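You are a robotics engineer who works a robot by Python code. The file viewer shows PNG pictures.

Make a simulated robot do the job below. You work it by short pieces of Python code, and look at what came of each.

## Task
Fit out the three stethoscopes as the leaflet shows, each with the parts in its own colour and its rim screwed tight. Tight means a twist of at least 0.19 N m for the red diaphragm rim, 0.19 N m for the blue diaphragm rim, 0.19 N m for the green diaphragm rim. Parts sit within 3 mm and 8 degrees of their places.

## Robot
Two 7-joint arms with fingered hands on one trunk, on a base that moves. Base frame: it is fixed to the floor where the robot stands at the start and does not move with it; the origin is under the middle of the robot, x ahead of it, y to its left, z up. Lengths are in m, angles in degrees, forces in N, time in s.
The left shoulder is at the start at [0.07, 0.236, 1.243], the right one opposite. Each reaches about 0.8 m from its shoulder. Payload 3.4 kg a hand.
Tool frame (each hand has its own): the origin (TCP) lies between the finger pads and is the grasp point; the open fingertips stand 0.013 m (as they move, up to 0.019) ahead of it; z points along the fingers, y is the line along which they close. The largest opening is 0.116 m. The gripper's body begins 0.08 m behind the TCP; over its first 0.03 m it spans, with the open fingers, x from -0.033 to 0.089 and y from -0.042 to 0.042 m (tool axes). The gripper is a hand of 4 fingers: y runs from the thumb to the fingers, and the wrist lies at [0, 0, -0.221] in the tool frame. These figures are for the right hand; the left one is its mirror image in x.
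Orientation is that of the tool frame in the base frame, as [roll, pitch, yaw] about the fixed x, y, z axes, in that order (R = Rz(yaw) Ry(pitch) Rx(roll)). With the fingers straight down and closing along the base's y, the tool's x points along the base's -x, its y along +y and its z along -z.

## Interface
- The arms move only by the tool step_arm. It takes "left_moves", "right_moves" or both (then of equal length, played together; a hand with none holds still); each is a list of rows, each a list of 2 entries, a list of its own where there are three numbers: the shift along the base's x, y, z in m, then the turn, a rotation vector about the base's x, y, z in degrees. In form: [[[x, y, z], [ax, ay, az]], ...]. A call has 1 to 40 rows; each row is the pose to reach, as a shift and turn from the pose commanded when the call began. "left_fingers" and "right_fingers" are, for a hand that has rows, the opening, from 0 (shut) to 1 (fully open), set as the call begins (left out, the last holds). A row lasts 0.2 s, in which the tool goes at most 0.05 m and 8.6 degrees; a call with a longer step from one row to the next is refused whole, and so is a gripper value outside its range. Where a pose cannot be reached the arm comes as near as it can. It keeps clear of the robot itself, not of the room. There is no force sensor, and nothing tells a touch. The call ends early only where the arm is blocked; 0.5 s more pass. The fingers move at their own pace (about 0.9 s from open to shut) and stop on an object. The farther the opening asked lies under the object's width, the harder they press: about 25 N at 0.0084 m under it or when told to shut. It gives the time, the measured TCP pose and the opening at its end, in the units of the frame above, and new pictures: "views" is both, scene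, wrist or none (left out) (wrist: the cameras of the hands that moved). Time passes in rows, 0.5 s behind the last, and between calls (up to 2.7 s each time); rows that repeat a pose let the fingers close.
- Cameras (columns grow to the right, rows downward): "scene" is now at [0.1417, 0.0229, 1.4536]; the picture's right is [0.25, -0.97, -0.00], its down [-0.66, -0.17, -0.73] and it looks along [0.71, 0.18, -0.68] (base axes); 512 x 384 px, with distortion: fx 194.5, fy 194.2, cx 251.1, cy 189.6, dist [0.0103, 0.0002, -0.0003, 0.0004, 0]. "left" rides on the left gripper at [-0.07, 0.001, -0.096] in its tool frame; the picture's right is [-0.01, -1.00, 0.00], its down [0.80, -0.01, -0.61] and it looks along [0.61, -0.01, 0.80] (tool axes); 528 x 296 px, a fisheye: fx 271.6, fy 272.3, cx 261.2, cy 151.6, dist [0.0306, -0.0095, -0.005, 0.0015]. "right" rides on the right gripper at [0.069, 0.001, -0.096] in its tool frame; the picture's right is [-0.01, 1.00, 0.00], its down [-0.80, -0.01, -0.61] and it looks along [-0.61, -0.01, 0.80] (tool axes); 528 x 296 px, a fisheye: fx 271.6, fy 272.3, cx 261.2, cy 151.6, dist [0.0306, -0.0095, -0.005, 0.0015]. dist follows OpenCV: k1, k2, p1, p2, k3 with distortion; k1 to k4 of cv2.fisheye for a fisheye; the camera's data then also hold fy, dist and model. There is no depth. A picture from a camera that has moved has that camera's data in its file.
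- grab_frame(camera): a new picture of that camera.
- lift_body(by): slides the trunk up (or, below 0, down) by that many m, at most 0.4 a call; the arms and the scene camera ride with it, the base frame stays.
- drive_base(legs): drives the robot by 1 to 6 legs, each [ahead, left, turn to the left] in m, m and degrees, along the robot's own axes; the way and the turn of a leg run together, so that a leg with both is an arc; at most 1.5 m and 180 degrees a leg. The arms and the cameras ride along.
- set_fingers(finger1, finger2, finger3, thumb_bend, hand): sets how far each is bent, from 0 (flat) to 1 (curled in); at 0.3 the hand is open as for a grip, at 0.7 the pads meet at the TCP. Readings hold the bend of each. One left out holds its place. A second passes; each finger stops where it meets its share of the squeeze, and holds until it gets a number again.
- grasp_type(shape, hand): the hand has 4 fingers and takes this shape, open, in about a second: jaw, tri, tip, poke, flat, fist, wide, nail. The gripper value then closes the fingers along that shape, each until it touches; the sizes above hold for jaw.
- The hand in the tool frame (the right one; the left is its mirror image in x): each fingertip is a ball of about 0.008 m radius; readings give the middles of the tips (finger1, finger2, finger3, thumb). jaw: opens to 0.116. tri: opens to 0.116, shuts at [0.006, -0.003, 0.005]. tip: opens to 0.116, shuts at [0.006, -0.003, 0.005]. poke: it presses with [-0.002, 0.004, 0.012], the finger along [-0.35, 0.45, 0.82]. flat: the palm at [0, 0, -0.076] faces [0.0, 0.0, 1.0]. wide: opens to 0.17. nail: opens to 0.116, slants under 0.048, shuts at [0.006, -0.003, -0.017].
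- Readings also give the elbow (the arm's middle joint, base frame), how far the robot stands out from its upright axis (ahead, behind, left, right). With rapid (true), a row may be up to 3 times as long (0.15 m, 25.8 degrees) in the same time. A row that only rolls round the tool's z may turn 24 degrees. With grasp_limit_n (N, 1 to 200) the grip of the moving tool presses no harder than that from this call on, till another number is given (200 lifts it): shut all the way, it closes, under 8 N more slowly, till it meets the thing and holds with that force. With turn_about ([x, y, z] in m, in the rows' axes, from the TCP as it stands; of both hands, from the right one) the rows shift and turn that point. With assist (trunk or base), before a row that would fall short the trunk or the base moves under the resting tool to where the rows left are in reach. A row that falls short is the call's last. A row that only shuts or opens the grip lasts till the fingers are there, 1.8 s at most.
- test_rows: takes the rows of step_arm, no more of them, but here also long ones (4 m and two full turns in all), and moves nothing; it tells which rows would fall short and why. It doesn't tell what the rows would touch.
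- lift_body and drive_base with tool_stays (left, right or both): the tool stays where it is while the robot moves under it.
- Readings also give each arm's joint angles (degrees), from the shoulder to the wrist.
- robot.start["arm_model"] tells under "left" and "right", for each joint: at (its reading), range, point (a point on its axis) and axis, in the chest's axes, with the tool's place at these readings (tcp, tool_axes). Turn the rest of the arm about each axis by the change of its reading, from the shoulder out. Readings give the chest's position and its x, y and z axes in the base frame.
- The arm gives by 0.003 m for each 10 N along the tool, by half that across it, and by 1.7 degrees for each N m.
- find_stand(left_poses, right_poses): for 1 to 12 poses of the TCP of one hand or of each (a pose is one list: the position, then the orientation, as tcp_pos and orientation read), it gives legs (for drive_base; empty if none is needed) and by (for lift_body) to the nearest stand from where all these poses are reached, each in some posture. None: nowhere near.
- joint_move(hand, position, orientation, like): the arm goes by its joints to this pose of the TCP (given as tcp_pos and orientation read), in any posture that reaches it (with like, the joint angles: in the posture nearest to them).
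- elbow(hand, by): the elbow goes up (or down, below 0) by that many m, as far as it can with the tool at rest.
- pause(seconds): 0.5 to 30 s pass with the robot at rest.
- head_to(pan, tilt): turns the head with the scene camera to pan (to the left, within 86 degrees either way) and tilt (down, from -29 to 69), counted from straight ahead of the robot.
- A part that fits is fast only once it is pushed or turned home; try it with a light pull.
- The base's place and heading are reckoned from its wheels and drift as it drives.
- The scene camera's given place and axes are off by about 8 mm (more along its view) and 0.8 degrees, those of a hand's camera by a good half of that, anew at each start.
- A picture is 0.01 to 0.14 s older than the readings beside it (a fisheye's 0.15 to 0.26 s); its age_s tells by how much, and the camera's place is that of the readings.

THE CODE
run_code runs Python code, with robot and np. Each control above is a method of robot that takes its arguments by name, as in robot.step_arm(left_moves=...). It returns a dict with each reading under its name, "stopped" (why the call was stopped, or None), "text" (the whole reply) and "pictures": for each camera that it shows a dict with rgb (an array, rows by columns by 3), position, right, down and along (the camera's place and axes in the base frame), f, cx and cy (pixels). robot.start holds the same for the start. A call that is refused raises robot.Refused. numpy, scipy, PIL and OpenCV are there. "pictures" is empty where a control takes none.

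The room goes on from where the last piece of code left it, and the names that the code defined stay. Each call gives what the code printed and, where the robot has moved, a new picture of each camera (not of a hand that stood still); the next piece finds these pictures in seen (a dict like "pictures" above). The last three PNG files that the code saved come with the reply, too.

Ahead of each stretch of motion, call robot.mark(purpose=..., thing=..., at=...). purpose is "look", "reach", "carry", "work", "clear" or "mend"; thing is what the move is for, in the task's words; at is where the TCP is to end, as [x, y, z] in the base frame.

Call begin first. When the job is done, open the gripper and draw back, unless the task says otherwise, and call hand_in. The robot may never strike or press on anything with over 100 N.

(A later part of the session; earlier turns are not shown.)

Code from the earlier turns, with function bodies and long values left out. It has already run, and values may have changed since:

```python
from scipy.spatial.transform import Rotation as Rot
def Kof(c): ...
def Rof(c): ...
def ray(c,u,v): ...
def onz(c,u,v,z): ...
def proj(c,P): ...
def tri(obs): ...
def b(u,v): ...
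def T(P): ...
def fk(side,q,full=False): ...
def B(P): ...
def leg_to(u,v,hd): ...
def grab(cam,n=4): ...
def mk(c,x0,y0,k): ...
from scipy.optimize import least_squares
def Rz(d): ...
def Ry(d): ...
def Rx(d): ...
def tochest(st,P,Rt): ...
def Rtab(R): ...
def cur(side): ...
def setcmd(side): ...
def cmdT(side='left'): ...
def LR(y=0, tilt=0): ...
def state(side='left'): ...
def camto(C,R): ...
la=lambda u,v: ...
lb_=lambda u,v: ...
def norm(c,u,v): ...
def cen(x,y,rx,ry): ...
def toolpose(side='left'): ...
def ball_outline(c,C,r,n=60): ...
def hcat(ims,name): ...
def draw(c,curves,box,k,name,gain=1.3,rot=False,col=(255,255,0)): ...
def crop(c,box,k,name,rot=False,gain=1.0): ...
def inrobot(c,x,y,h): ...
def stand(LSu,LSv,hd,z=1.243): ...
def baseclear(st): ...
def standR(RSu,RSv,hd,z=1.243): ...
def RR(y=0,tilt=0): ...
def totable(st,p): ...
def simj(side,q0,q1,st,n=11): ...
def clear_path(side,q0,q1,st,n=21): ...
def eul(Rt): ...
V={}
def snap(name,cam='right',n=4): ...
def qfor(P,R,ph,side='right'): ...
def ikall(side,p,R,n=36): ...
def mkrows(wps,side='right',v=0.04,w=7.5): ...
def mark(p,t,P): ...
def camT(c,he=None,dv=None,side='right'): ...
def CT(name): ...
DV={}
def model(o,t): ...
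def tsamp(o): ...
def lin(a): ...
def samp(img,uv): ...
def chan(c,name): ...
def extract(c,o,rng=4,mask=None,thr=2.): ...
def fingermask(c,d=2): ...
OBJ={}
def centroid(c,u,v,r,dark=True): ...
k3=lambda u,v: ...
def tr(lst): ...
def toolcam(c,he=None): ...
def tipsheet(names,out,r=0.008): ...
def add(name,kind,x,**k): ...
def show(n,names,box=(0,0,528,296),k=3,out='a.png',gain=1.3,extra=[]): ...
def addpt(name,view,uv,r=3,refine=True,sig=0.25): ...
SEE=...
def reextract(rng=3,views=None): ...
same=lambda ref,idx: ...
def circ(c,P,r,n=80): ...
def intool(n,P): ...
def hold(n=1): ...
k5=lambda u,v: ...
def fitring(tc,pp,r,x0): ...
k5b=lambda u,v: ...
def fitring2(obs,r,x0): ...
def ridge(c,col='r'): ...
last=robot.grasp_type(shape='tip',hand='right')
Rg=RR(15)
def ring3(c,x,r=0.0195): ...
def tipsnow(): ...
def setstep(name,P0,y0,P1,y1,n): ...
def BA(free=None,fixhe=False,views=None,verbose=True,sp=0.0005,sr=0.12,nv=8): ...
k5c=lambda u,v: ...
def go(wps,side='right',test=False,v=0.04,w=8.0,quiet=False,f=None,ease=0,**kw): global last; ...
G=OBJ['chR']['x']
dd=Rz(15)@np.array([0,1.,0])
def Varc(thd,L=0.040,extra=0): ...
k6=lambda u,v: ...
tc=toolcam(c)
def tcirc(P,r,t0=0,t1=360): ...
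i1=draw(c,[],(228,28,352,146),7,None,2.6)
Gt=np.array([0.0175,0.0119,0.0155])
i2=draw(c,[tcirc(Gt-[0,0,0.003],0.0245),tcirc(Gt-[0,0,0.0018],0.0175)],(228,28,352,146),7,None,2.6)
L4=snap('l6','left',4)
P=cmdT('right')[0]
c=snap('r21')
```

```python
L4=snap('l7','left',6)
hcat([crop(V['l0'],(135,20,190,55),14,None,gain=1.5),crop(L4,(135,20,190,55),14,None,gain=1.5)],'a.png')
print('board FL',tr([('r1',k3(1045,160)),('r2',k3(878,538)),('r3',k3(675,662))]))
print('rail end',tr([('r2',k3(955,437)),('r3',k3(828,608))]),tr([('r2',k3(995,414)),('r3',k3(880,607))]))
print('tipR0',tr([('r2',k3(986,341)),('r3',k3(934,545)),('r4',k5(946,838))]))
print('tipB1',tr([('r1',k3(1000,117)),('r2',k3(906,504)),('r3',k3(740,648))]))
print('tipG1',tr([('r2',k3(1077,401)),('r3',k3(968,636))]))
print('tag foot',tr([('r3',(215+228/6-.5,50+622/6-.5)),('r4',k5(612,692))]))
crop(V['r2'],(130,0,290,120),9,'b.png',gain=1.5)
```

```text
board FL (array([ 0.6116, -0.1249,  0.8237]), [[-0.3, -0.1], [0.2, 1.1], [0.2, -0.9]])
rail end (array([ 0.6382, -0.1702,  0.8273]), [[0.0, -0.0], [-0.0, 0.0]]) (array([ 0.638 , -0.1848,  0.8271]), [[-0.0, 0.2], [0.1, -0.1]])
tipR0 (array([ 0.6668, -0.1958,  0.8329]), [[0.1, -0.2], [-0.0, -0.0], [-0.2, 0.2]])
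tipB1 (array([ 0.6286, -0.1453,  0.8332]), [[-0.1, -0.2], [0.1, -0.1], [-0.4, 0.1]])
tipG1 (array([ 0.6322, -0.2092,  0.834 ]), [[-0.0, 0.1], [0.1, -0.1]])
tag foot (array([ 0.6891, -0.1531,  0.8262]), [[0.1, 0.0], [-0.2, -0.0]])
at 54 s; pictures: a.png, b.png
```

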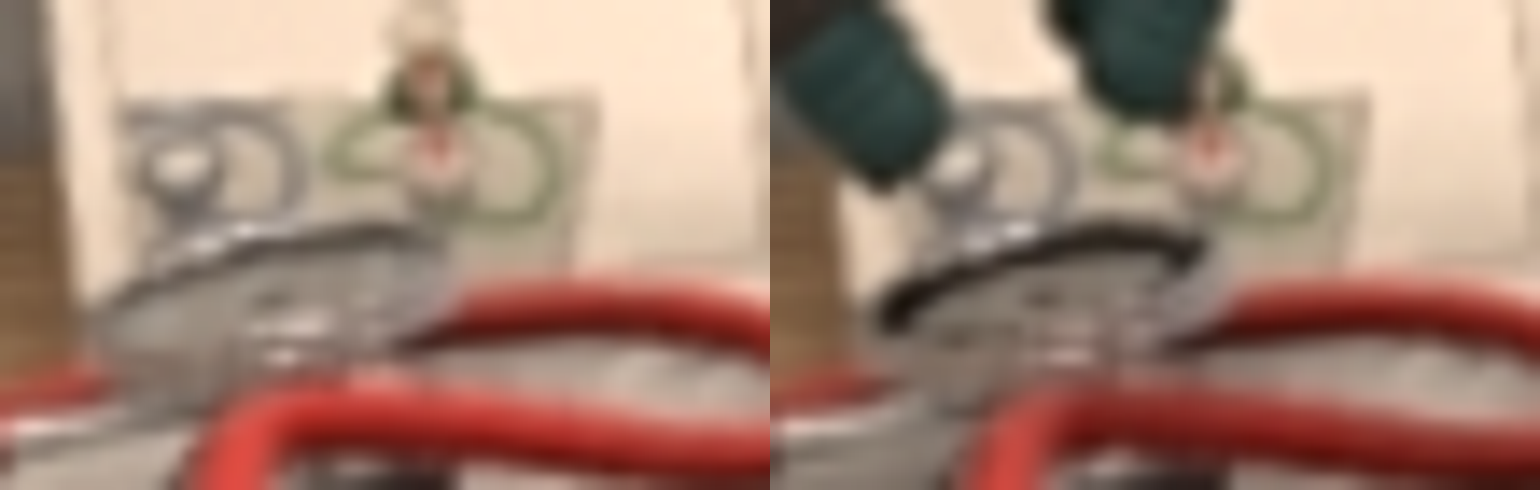

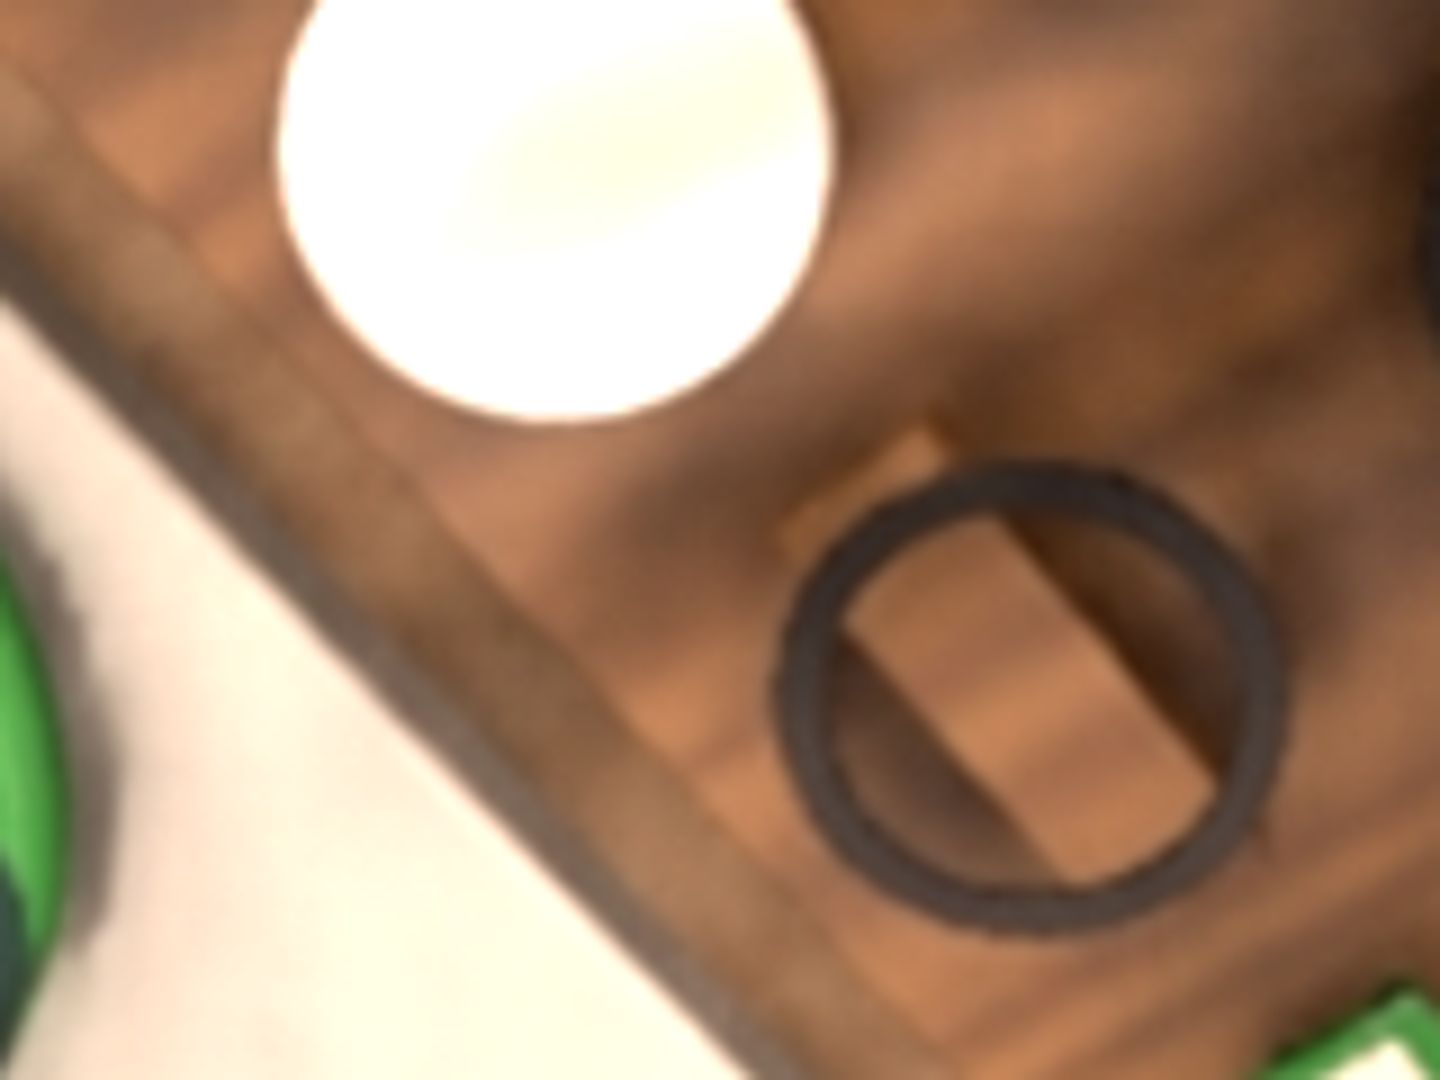

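```python
D=OBJ['diaL']['x'][:3].copy()
mark("reach","diaphragm for the red stethoscope",(D[0],D[1],0.842))
last=robot.grasp_type(shape='jaw',hand='right')
go([((0.80,0.27,0.92),RR(8),0.04),((0.797,-0.12,0.91),RR(0),0.048),((D[0],D[1],0.872),RR(0),0.028)],ease=2,f=0.040/0.116,grasp_limit_n=10)
c=snap('r22');SEE['r22']=['diaL','gasM','tagG'];reextract(4,['r22']);BA(verbose=False);reextract(2,['r22']);BA(nv=2)
show('r22',['diaL','gasM','tagG'],box=(130,10,420,260),k=5,gain=1.2)
print(intool('r22',OBJ['diaL']['x'][:3]),last['right_fingertips'])
```

```text
t 59.2 stopped None tcpT [ 0.7953 -0.1604  0.871 ] err mm [-1.2 -0.9 -1. ] rot err [0.1 0.2 0.1] w 0.0391 q [-4.2, 105.0, -37.2, 98.7, -77.4, 47.9, -57.7] elb [ 0.5894 -0.2596  1.2953] chest [0.2331 0.1084 1.2412]
HE mm/deg [-0.48 -0.16 -0.24] [-0.05  0.11  0.46] sd [0.49 0.53 0.73] [0.12 0.1  0.08] left [ 0.  0. -0.] [-0. -0. -0.] cost 58.0
  r15 [ 0.39 -0.31 -1.24] [ 0.03 -0.1  -0.08]
  r22 [ 0.44 -0.1   0.2 ] [ 0.01 -0.04  0.01]
  chB [0.8147 0.1446 0.8649] sd [0.4 0.5 0.9] {'r0': 0.08, 'r1': 0.08, 'r2': 0.15, 'r9': 0.05, 'r10': 0.07, 'r11': 0.02, 'r12': 0.11, 'r15': 0.16}
  chG [ 0.8142 -0.0237  0.8652] sd [0.4 0.5 0.9] {'r0': 0.09, 'r1': 0.02, 'r2': 0.07}
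  chR [0.8149 0.3129 0.8649] sd [0.5 0.5 1.1] {'r0': 0.08, 'r9': 0.08, 'r10': 0.09, 'r11': 0.05, 'r12': 0.05, 'r15': 0.15}
  diaL [ 0.7963 -0.1595  0.8397  0.0221] sd [0.4 0.4 0.9] {'r0': 0.18, 'r1': 0.11, 'r2': 0.13, 'r3': 0.13, 'r22': 0.13}
  diaM [ 0.7963 -0.2257  0.8397  0.0222] sd [0.5 0.5 0.9] {'r0': 0.19, 'r1': 0.07, 'r3': 0.1}
  diaR [ 0.7963 -0.292   0.8397  0.0221] sd [0.5 0.7 0.9] {'r3': 0.15}
  gasL [ 0.7355 -0.1596  0.8397  0.0195] sd [0.4 0.4 0.9] {'r1': 0.16, 'r2': 0.2, 'r3': 0.17, 'r4': 0.38}
  gasM [ 0.736  -0.2255  0.8397  0.0195] sd [0.5 0.5 0.9] {'r2': 0.21, 'r22': 0.71}
  gasR [ 0.7361 -0.2918  0.8397  0.0195] sd [0.5 0.7 0.9] {'r2': 0.15, 'r3': 0.09}
  tagB [ 0.6842 -0.2857  0.8408  0.8782  0.0123  0.0067] sd [0.6 0.6 0.9] {'r2': 0.07}
  tagG [ 0.6794 -0.1595  0.8408 -0.0024  0.0123  0.0067] sd [0.5 0.4 0.9] {'r1': 0.66, 'r2': 0.12, 'r3': 0.15, 'r4': 0.09, 'r22': 0.08}
  tagR [ 0.6802 -0.239   0.8408  0.0348  0.0123  0.0067] sd [0.6 0.5 0.9] {'r2': 0.08}
[-0.0008 -0.0012  0.0327] [[0.0194, 0.0278, 0.0044], [-0.019, 0.0274, 0.0057], [-0.0191, -0.0286, 0.005], [0.0188, -0.0281, 0.005]]
at 59 s; pictures: scene, right, a.png
```

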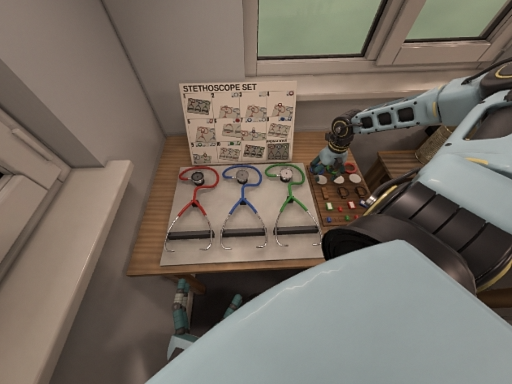

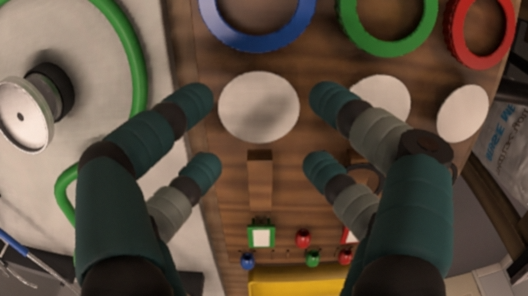

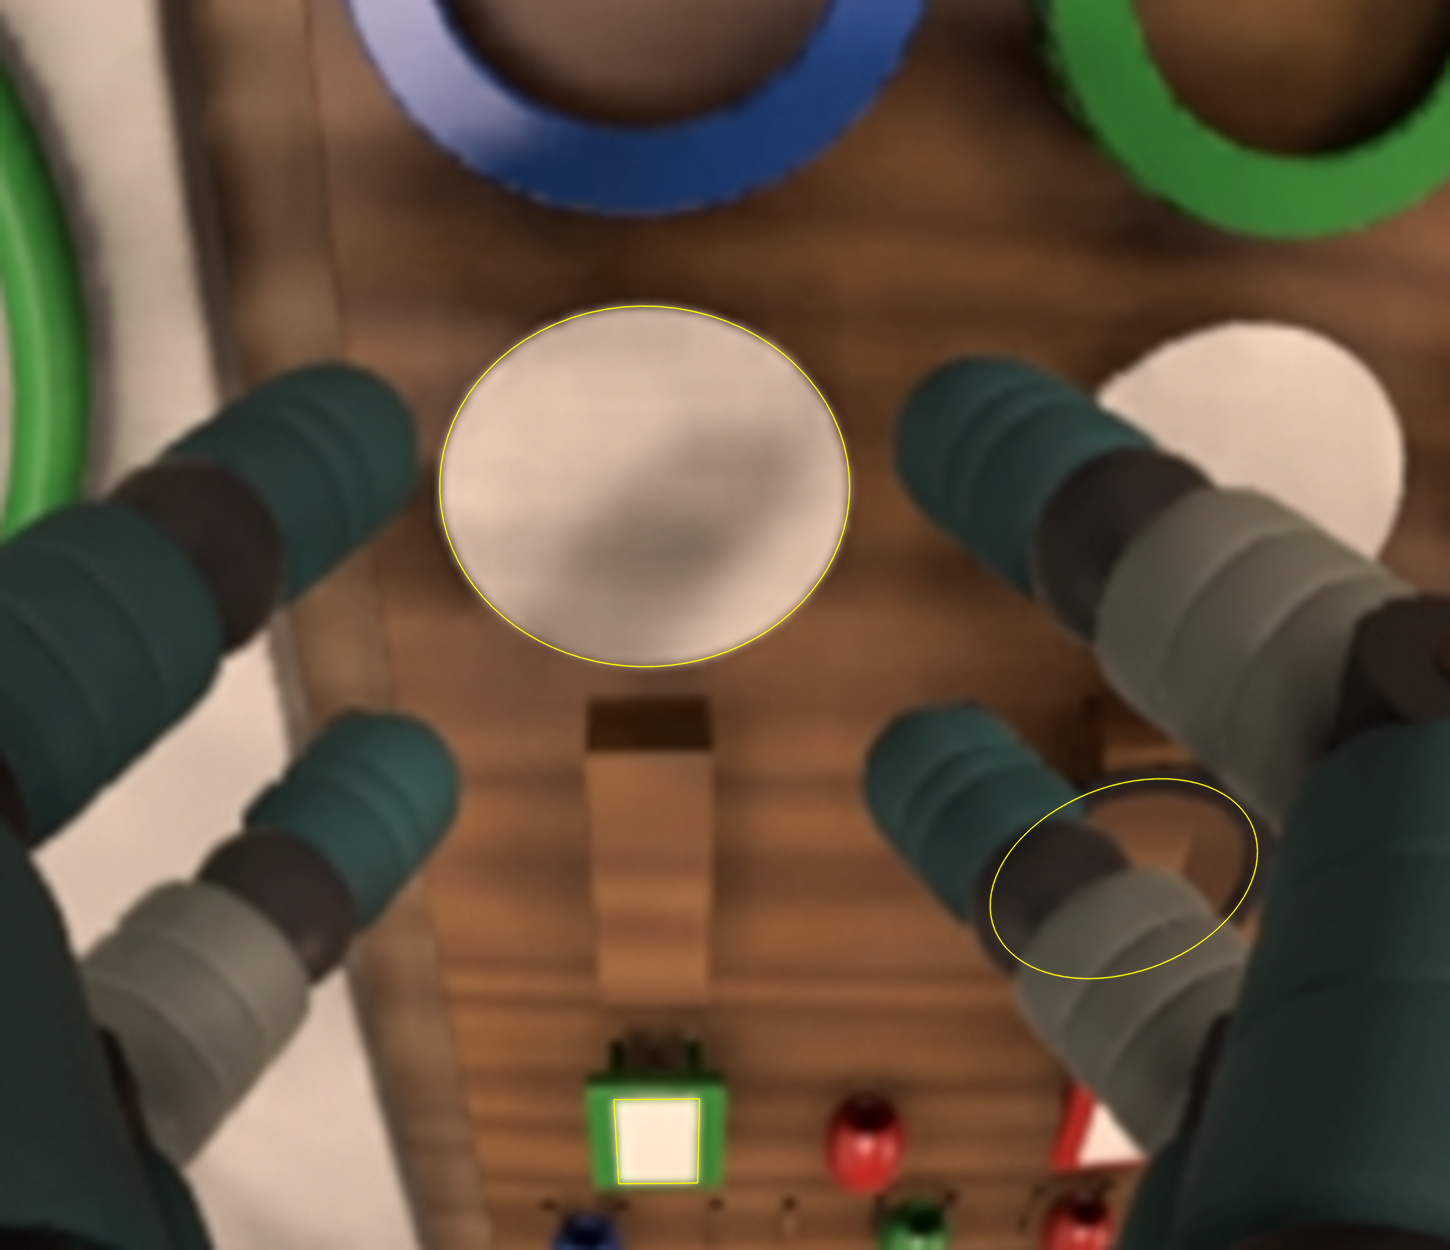

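```python
def vis(n,P,want):
    p,R=cmdT('right');return p+R@(intool(n,P)-np.array(want))
def fitdisc(n,x0,r,tilt=True,ch='b',thr=15,kind='circle',hw=0.002,pol=-1):
    c=V[n];tc=toolcam(c);m=fingermask(c,1);x=np.r_[x0,0,0].astype(float)
    def pts(x,t): return x[:3]+np.stack([r*np.cos(t),r*np.sin(t),0*t],1)@Rot.from_rotvec([x[3],x[4],0]).as_matrix().T
    global model
    old=model
    try:
        for rng in (10,5,2.5,1.5):
            o=dict(kind=kind,x=x,ch=ch,thr=thr,hw=hw,pol=pol);model=lambda o,t:pts(o['x'],t);e=extract(tc,o,rng,m)
            f_=lambda y:np.r_[((proj(tc,pts(y,e[:,0]))-e[:,1:3])*e[:,3:5]).sum(1),y[3:]*(0.5 if tilt else 1000)]
            so=least_squares(f_,x,loss='soft_l1',f_scale=0.3,x_scale=[1e-3]*3+[.03]*2);x=so.x
    finally: model=old
    print('disc in tool',np.round(x[:3]*1e3,1),'tilt',np.round(np.degrees(x[3:]),1),'n',len(e),'rms',round(float(np.median(np.abs(so.fun))),2))
    return x,proj(tc,pts(x,np.linspace(0,2*np.pi,90)))
P=vis('r22',OBJ['diaL']['x'][:3],(0,0,0.0029));print(P)
go([(P,RR(0),0.012)],ease=2)
c=snap('r23');x,cv=fitdisc('r23',[0,0,0.003],0.0221);i1=draw(c,[cv],(170,60,360,210),4,None,1.3)
if abs(x[0])<0.002 and abs(x[1])<0.002 and 0.001<x[2]<0.0042:
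    go(hold(3),f=0.0262/0.116,grasp_limit_n=3);print(last['right_fingertips'])
    c=snap('r24');x,cv=fitdisc('r24',[0,0,0.002],0.0221);i2=draw(c,[cv],(170,60,360,210),4,None,1.3);hcat([i1,i2],'a.png')
else: i1.save('a.png')
```

```text
[ 0.7957 -0.1583  0.8422]
t 60.4 stopped None tcpT [ 0.7948 -0.1587  0.8424] err mm [-0.9 -0.3  0.2] rot err [0.1 0.2 0.1] w 0.0391 q [-6.7, 98.7, -34.5, 95.7, -83.3, 48.6, -55.9] elb [ 0.587  -0.2646  1.2642] chest [0.2331 0.1085 1.2412]
disc in tool [-0.6  0.8  5. ] tilt [ 0.1 -0.2] n 48 rms 0.13
at 60 s; pictures: scene, right, a.png
```

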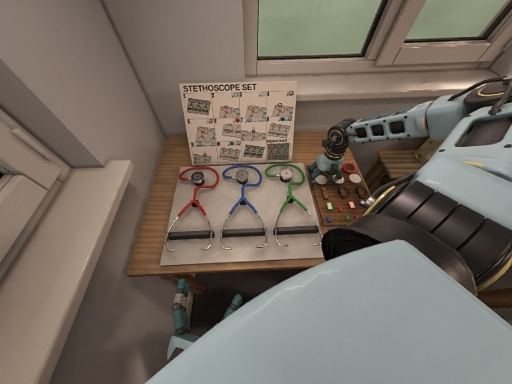

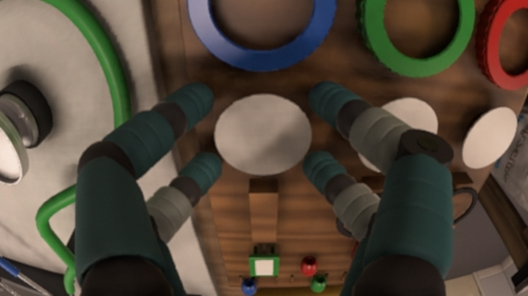

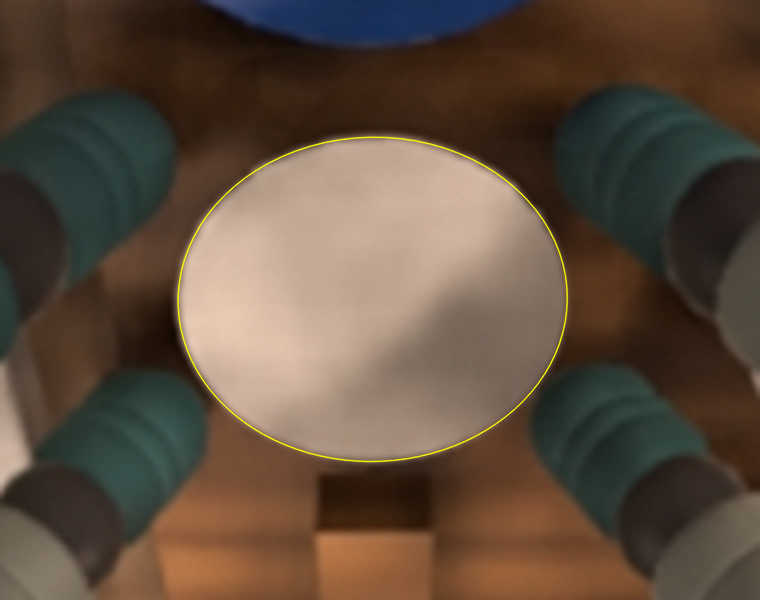

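```python
SEE['r23']=['diaL','tagG'];reextract(4,['r23']);BA(verbose=False);reextract(2,['r23']);BA(verbose=False);print(OBJ['diaL']['x'],intool('r23',OBJ['diaL']['x'][:3]),DV['r23'])
P=cmdT('right')[0]+[0,-0.0006,-0.0015]
go([(P,RR(0))]);go(hold(2),f=0.0262/0.116,grasp_limit_n=3);print(last['right_fingertips'])
c=snap('r24');x,cv=fitdisc('r24',[0,0,0.002],0.022);i2=draw(c,[cv],(170,60,360,210),6,'a.png',1.3)
```

```text
[ 0.7962 -0.1593  0.8391  0.0221] [-0.0001  0.0009  0.0043] [ 0.0005 -0.001   0.0013 -0.0019  0.0021  0.0017]
t 60.8 stopped None tcpT [ 0.7947 -0.1587  0.8419] err mm [-1.1  0.2  1.2] rot err [0.2 0.1 0.1] w 0.0391 q [-6.7, 98.6, -34.6, 95.7, -83.3, 48.3, -56.0] elb [ 0.5918 -0.2636  1.2608] chest [0.2327 0.1087 1.2413]
t 61.9 stopped None tcpT [ 0.7951 -0.1586  0.8408] err mm [-0.6  0.3  0.1] rot err [0.2 0.1 0.2] w 0.0243 q [-6.7, 98.6, -34.7, 95.6, -83.2, 48.2, -56.1] elb [ 0.5918 -0.2636  1.2608] chest [0.2328 0.1088 1.2412]
[[0.0185, 0.0181, 0.003], [-0.0193, 0.0164, 0.0039], [-0.0192, -0.0161, 0.0044], [0.0188, -0.019, 0.0037]]
disc in tool [ 0.8  2.6 -3.4] tilt [-16.8   0.1] n 42 rms 0.13
at 62 s; pictures: scene, right, a.png
```

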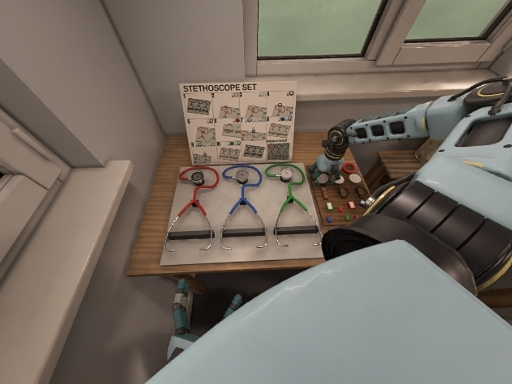

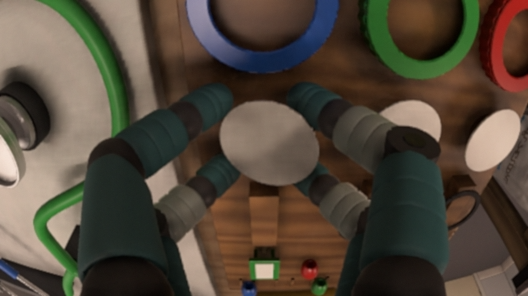

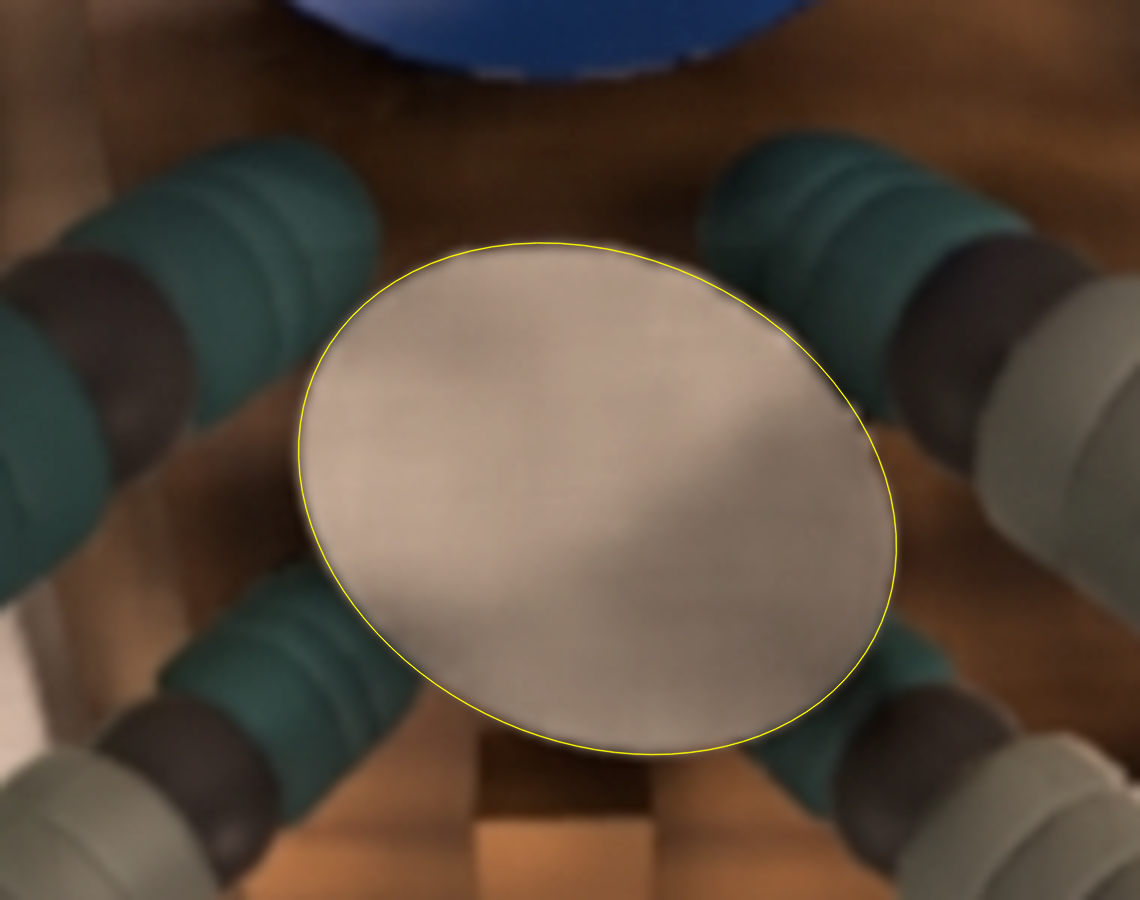

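```python
p,R=cmdT('right');print((tipsnow()-p)@R)
last=robot.pause(seconds=0.6);print(last['time_s'],last['right_gripper_width'],last['right_fingertips'],last['right_bend'])
c=snap('r25');x,cv=fitdisc('r25',[0,0.002,-0.002],0.022);tc=toolcam(c);i2=draw(c,[cv]+[ball_outline(tc,f,0.008) for f in c['tips']],(170,60,360,210),6,'a.png',1.3)
```

```text
[[ 0.019   0.0177  0.0027]
 [-0.0191  0.0171  0.0037]
 [-0.0195 -0.0171  0.0037]
 [ 0.0181 -0.0187  0.0037]]
62.5 0.0244 [[0.0187, 0.0179, 0.0044], [-0.0192, 0.0179, 0.0041], [-0.0185, -0.0196, 0.0034], [0.0188, -0.019, 0.0037]] [0.63, 0.63, 0.63, 0.61]
disc in tool [ 0.8  3.3 -3.5] tilt [-21.1   1.5] n 44 rms 0.21
at 63 s; pictures: scene, a.png
```

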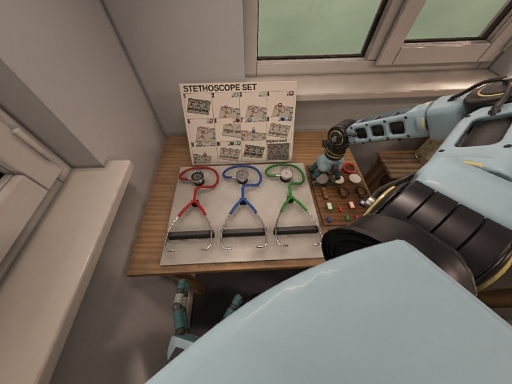

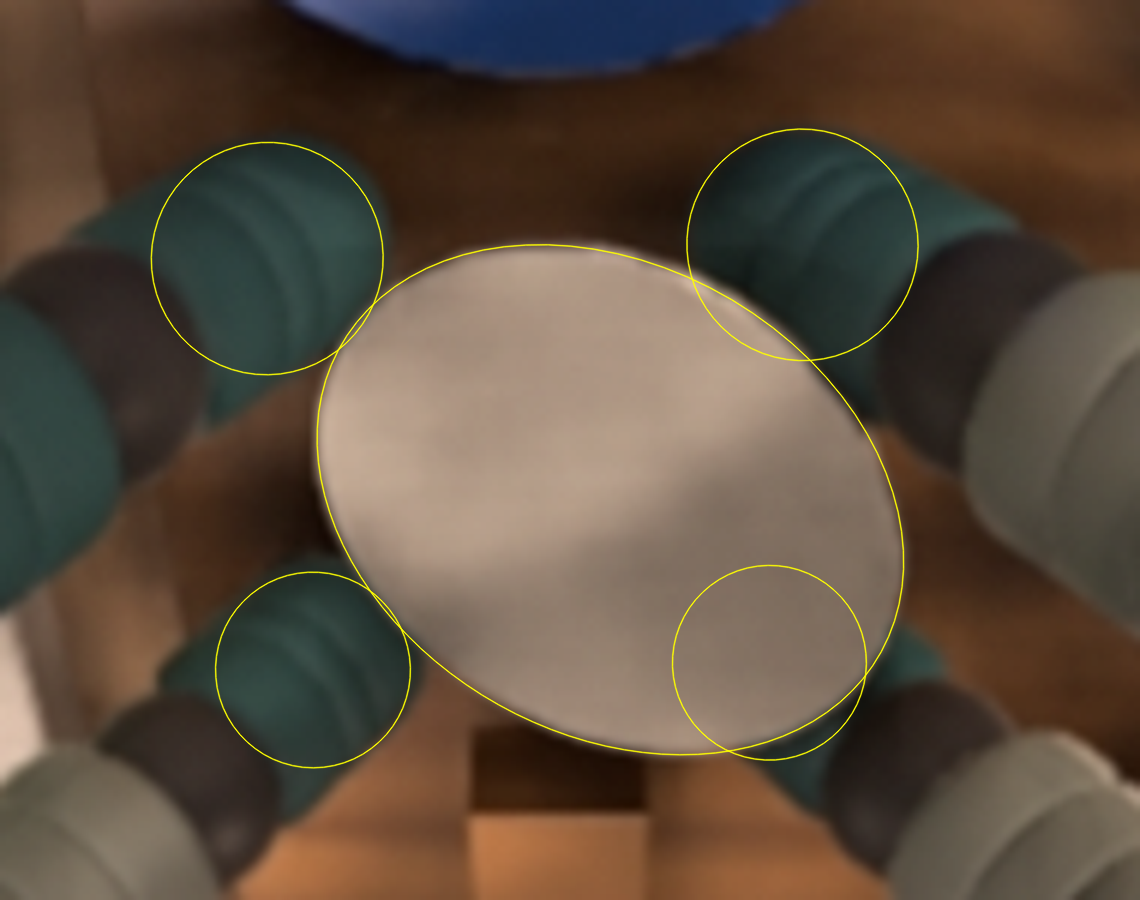

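```python
mark("mend","diaphragm for the red stethoscope",cmdT('right')[0])
P=cmdT('right')[0]
go([(P,RR(0)),(P+[0,0,0.003],RR(0),0.0015)],ease=1,f=0.0365/0.116)
print(last['right_fingertips'])
c=snap('r26');x,cv=fitdisc('r26',[0,0.001,0.006],0.022);tc=toolcam(c);i2=draw(c,[cv]+[ball_outline(tc,f,0.008) for f in c['tips']],(170,60,360,210),6,'a.png',1.3)
```

```text
t 64.3 stopped None tcpT [ 0.794  -0.1584  0.8445] err mm [-1.7  0.6  0.8] rot err [0.1 0.2 0.2] w 0.0355 q [-6.6, 99.3, -35.0, 96.1, -82.7, 48.2, -56.1] elb [ 0.59   -0.2619  1.2647] chest [0.233  0.1085 1.2412]
[[0.0183, 0.0271, 0.0053], [-0.0182, 0.027, 0.0046], [-0.0188, -0.0263, 0.0059], [0.0195, -0.026, 0.0047]]
disc in tool [0.8 0.1 4.3] tilt [ 0.  -0.4] n 46 rms 0.14
at 64 s; pictures: scene, right, a.png
```

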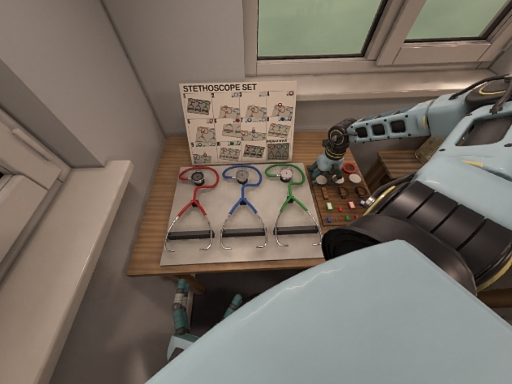

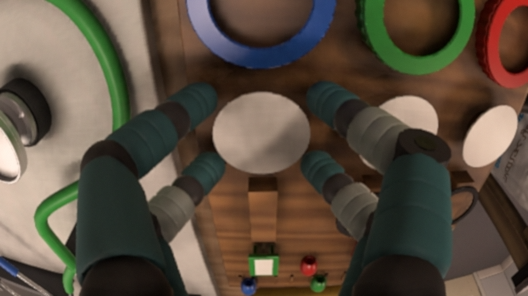

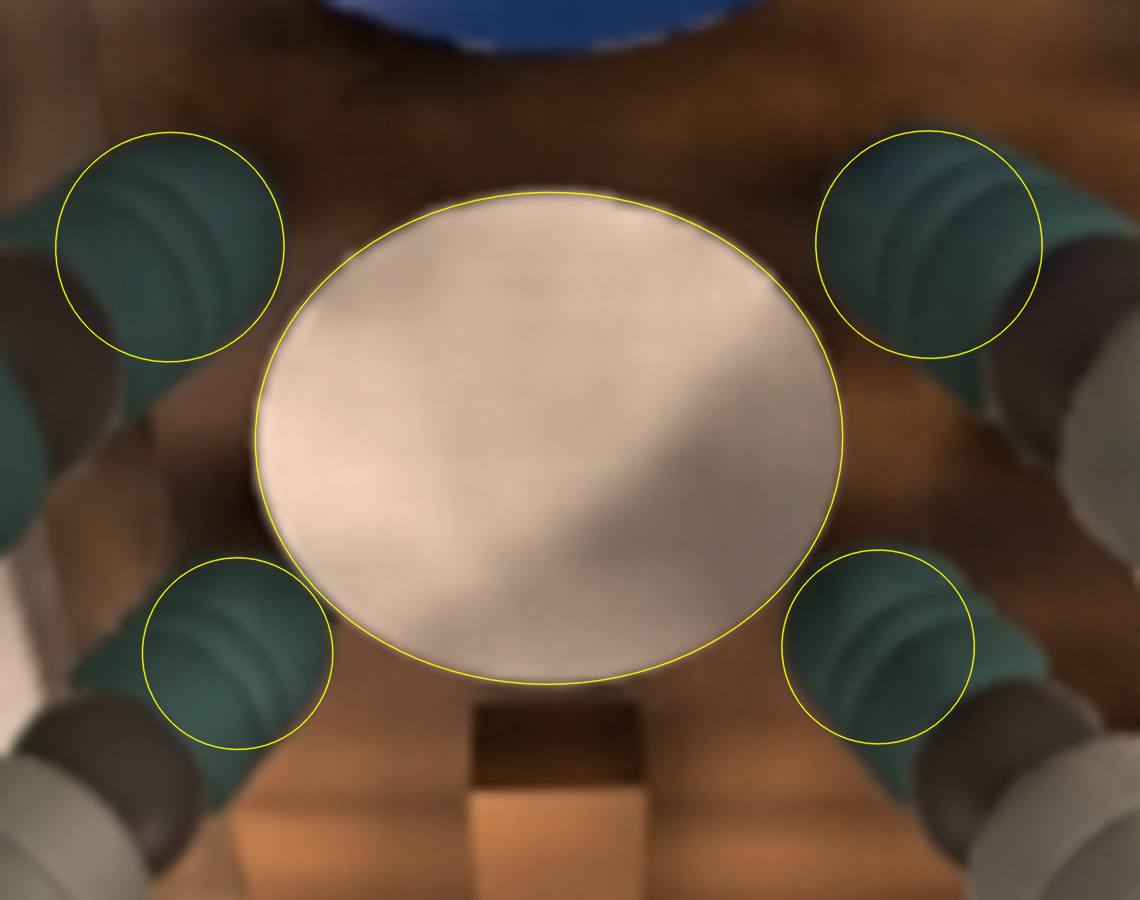

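```python
P=cmdT('right')[0]+[0.0005,0,0.0015]
go([(P,RR(0))],ease=1)
c=snap('r27');x,cv=fitdisc('r27',[0,0.001,0.006],0.022)
go(hold(2),f=0.0275/0.116,grasp_limit_n=2);print(last['right_fingertips'],last['right_bend'])
c=snap('r28');x,cv=fitdisc('r28',[0,0.001,0.006],0.022);tc=toolcam(c);i2=draw(c,[cv]+[ball_outline(tc,f,0.008) for f in c['tips']],(170,60,360,210),6,'a.png',1.3)
```

```text
t 64.9 stopped None tcpT [ 0.7955 -0.1587  0.847 ] err mm [-0.7  0.2  1.8] rot err [0.2 0.2 0.1] w 0.0355 q [-6.5, 99.4, -34.9, 95.9, -82.5, 48.4, -56.3] elb [ 0.59   -0.2619  1.2647] chest [0.233  0.1085 1.2412]
disc in tool [-0.2  0.4  5.1] tilt [-0.1 -0.4] n 45 rms 0.11
t 65.6 stopped None tcpT [ 0.7953 -0.1584  0.8474] err mm [-0.9  0.6  2.2] rot err [0.1 0.2 0.1] w 0.0292 q [-6.5, 99.5, -34.9, 96.1, -82.5, 48.4, -56.2] elb [ 0.59   -0.2619  1.2647] chest [0.2331 0.1085 1.2412]
[[0.0189, 0.022, 0.0052], [-0.0189, 0.022, 0.0039], [-0.0187, -0.0222, 0.0038], [0.0177, -0.0216, 0.0039]] [0.6, 0.6, 0.61, 0.6]
disc in tool [-0.1  0.3  6.2] tilt [-0.1 -0.5] n 36 rms 0.15
at 66 s; pictures: scene, right, a.png
```

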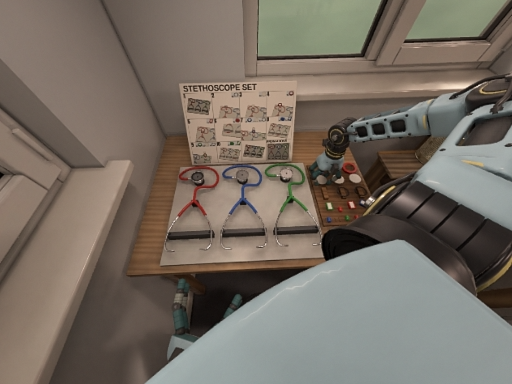

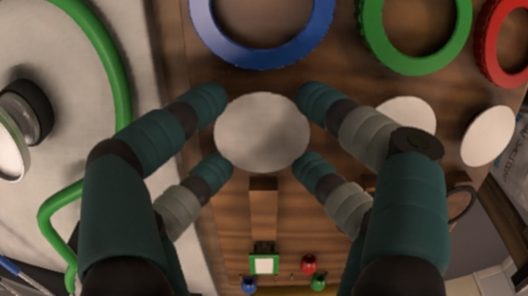

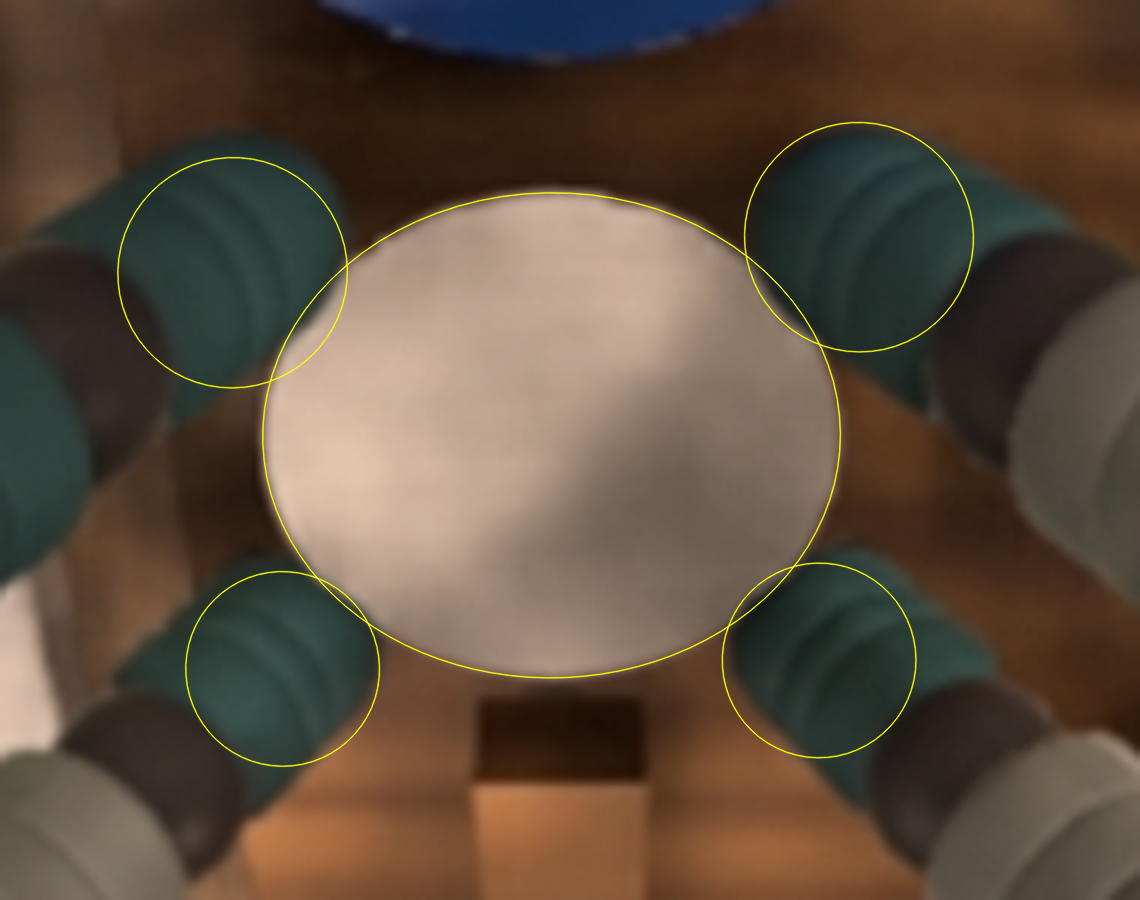

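```python
mark("carry","diaphragm for the red stethoscope",(G[0],G[1],0.879))
P=cmdT('right')[0]
go([(P+[0,0,0.010],RR(0),0.0025)]);print(last['right_fingertips'],last['right_bend'])
c=snap('r29');x,cv=fitdisc('r29',[0,0.001,0.006],0.022);tc=toolcam(c);i2=draw(c,[cv],(170,60,360,210),6,'a.png',1.3)
```

```text
t 66.8 stopped None tcpT [ 0.7957 -0.1588  0.8549] err mm [-0.5  0.1 -0.3] rot err [0.1 0.2 0.1] w 0.0296 q [-5.8, 101.6, -35.6, 97.2, -80.7, 48.1, -56.5] elb [ 0.5912 -0.2659  1.2752] chest [0.233  0.1085 1.2412]
[[0.0189, 0.0206, 0.0031], [-0.0189, 0.022, 0.0039], [-0.0191, -0.0209, 0.0042], [0.019, -0.0223, 0.0043]] [0.61, 0.61, 0.61, 0.6]
disc in tool [-0.1  0.2  5.7] tilt [-0.2 -0.3] n 36 rms 0.11
at 67 s; pictures: scene, right, a.png
```

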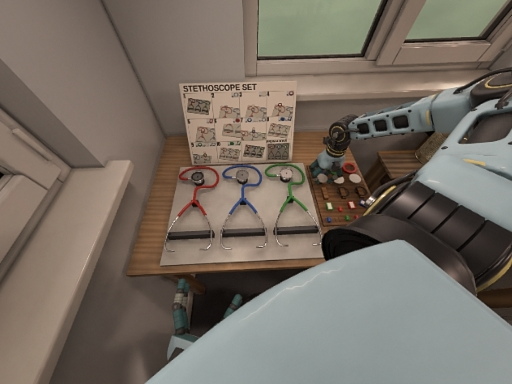

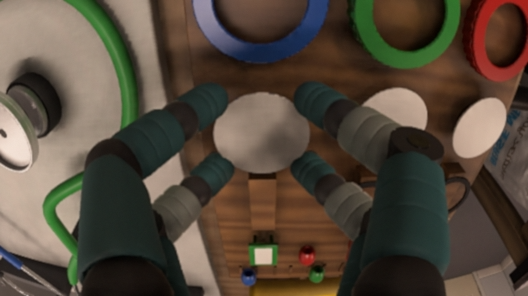

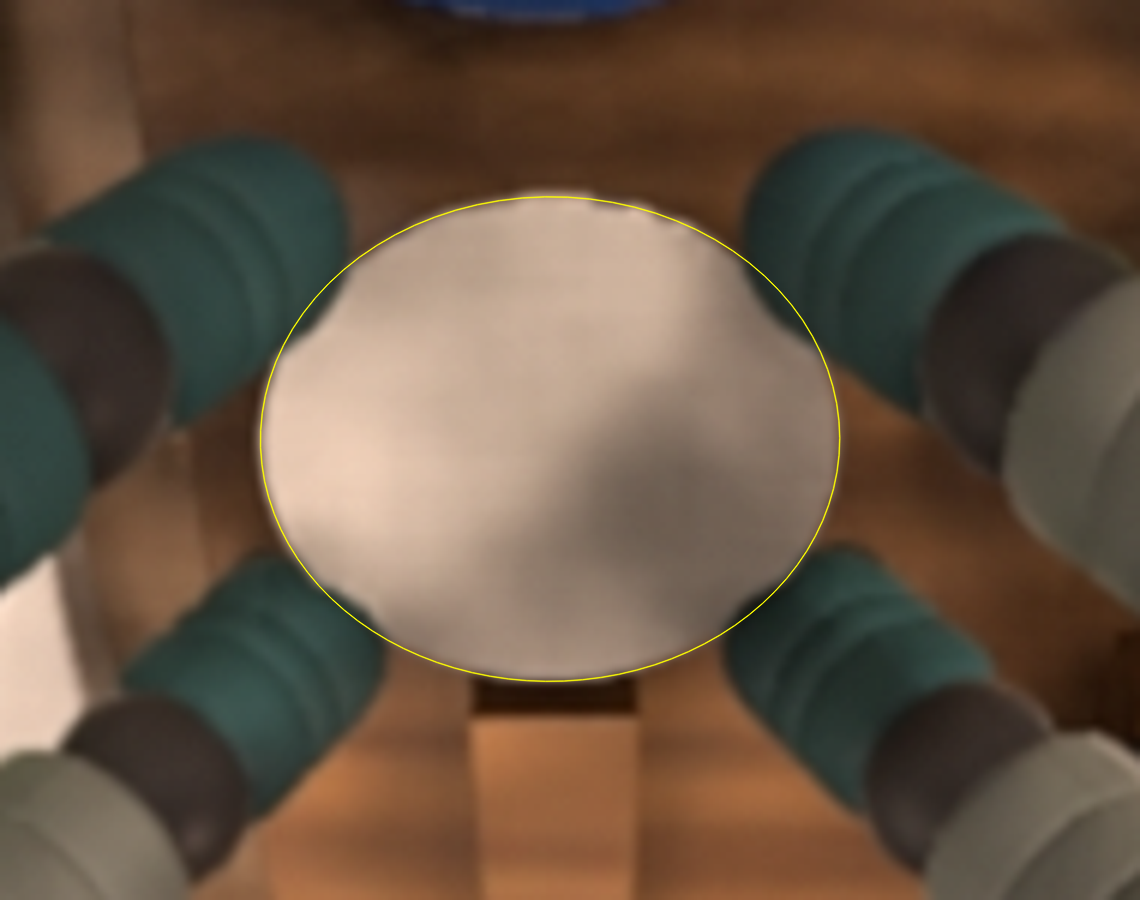

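```python
go([((0.797,-0.15,0.885),RR(0),0.032),((0.80,-0.11,0.902),RR(0),0.045),((0.813,0.275,0.902),RR(0),0.0485),((G[0],G[1]-0.004,0.896),RR(0),0.035),((G[0],G[1],0.887),RR(0),0.012)],ease=2)
c=snap('r30');x,cv=fitdisc('r30',[0,0.0,0.006],0.022);tc=toolcam(c);Gt=intool('r30',G);print(Gt)
draw(c,[cv,tcirc(Gt-[0,0,0.003],0.0245)],(170,50,360,200),6,'a.png',1.3)
```

```text
t 70.6 stopped None tcpT [0.815  0.3124 0.887 ] err mm [ 0.1 -0.6  0. ] rot err [0.  0.  0.1] w 0.0296 q [59.7, 9.7, -48.9, 46.5, -134.9, 91.3, -31.7] elb [0.6367 0.0648 1.1216] chest [0.232  0.11   1.2448]
disc in tool [-0.5  0.3  4.7] tilt [  1.7 -13.3] n 20 rms 0.19
[ 0.0001 -0.0003  0.0226]
at 71 s; pictures: scene, right, a.png
```

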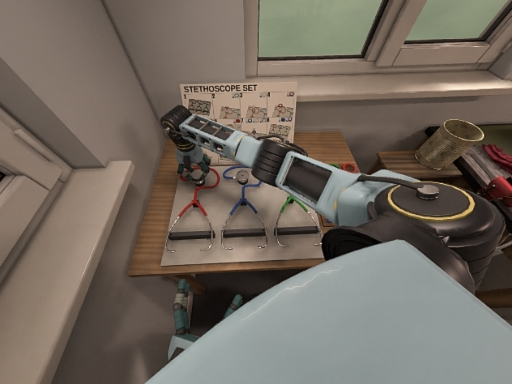

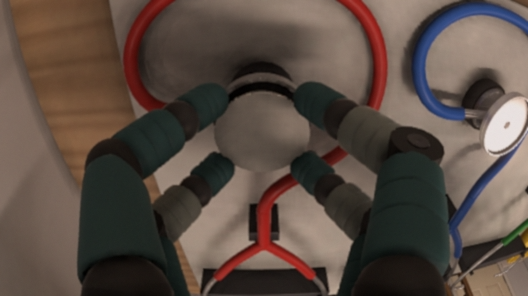

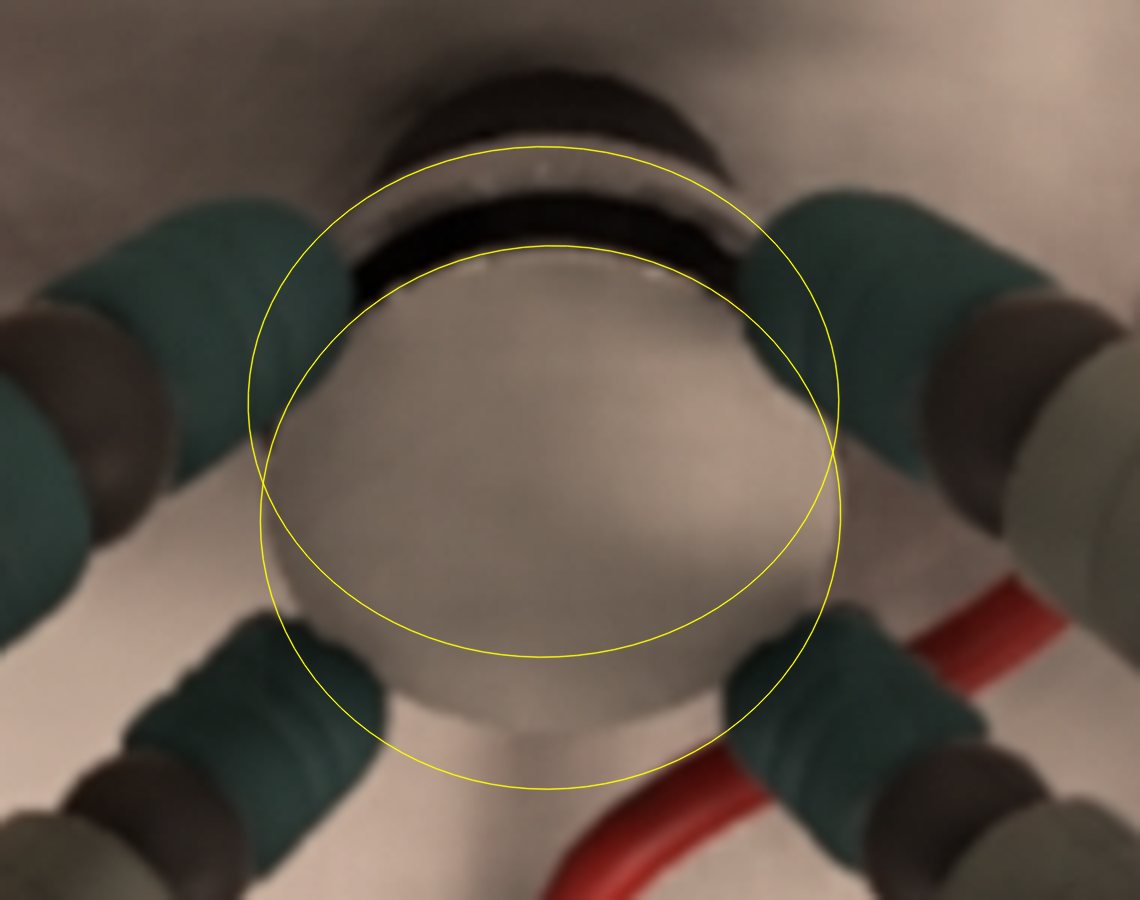

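```python
def tsamp(o):
    if o['kind']=='rect': return np.concatenate([i+np.linspace(.2,.8,7) for i in range(4)])
    if 'arc' in o: return np.radians(np.linspace(*o['arc'],24))
    return np.linspace(0,2*np.pi,48,endpoint=False)
conc=lambda ref:(lambda x,ob:(x[:2]-ob[ref]['x'][:2])/0.00005)
add('baseR','circle',[G[0],G[1],0.828,0.0195],ch='g',pol=1,thr=4,arc=(-42,42),prior=conc('chR'))
add('wallR','circle',[G[0],G[1],0.861,0.0245],ch='g',pol=-1,thr=4,arc=(-22,22),prior=conc('chR'))
add('lipR','circle',[G[0],G[1],0.868,0.0228],ch='g',pol=1,thr=4,arc=(-38,38),prior=conc('chR'))
addpt('chR','r21',(263.3,78.4),6);addpt('chB','r21',(481.5,128),4);addpt('chR','r16',(223,72.3),6);addpt('chB','r16',(457,139),4);addpt('chB','r30',(506,125),3.5)
BA(verbose=False)
ims=[show(n,['baseR','wallR','lipR'],box=b_,k=5,out=None,gain=1.8) for n,b_ in (('r21',(210,20,320,100)),('r10',(85,10,195,90)),('r30',(210,45,320,125)))]
hcat(ims,'a.png');print(DV['r30'],intool('r30',OBJ['chR']['x']))
```

```text
[ 0.0007  0.     -0.0004  0.0014 -0.0019  0.0019] [-0.0006 -0.0001  0.022 ]
at 71 s; pictures: a.png
```

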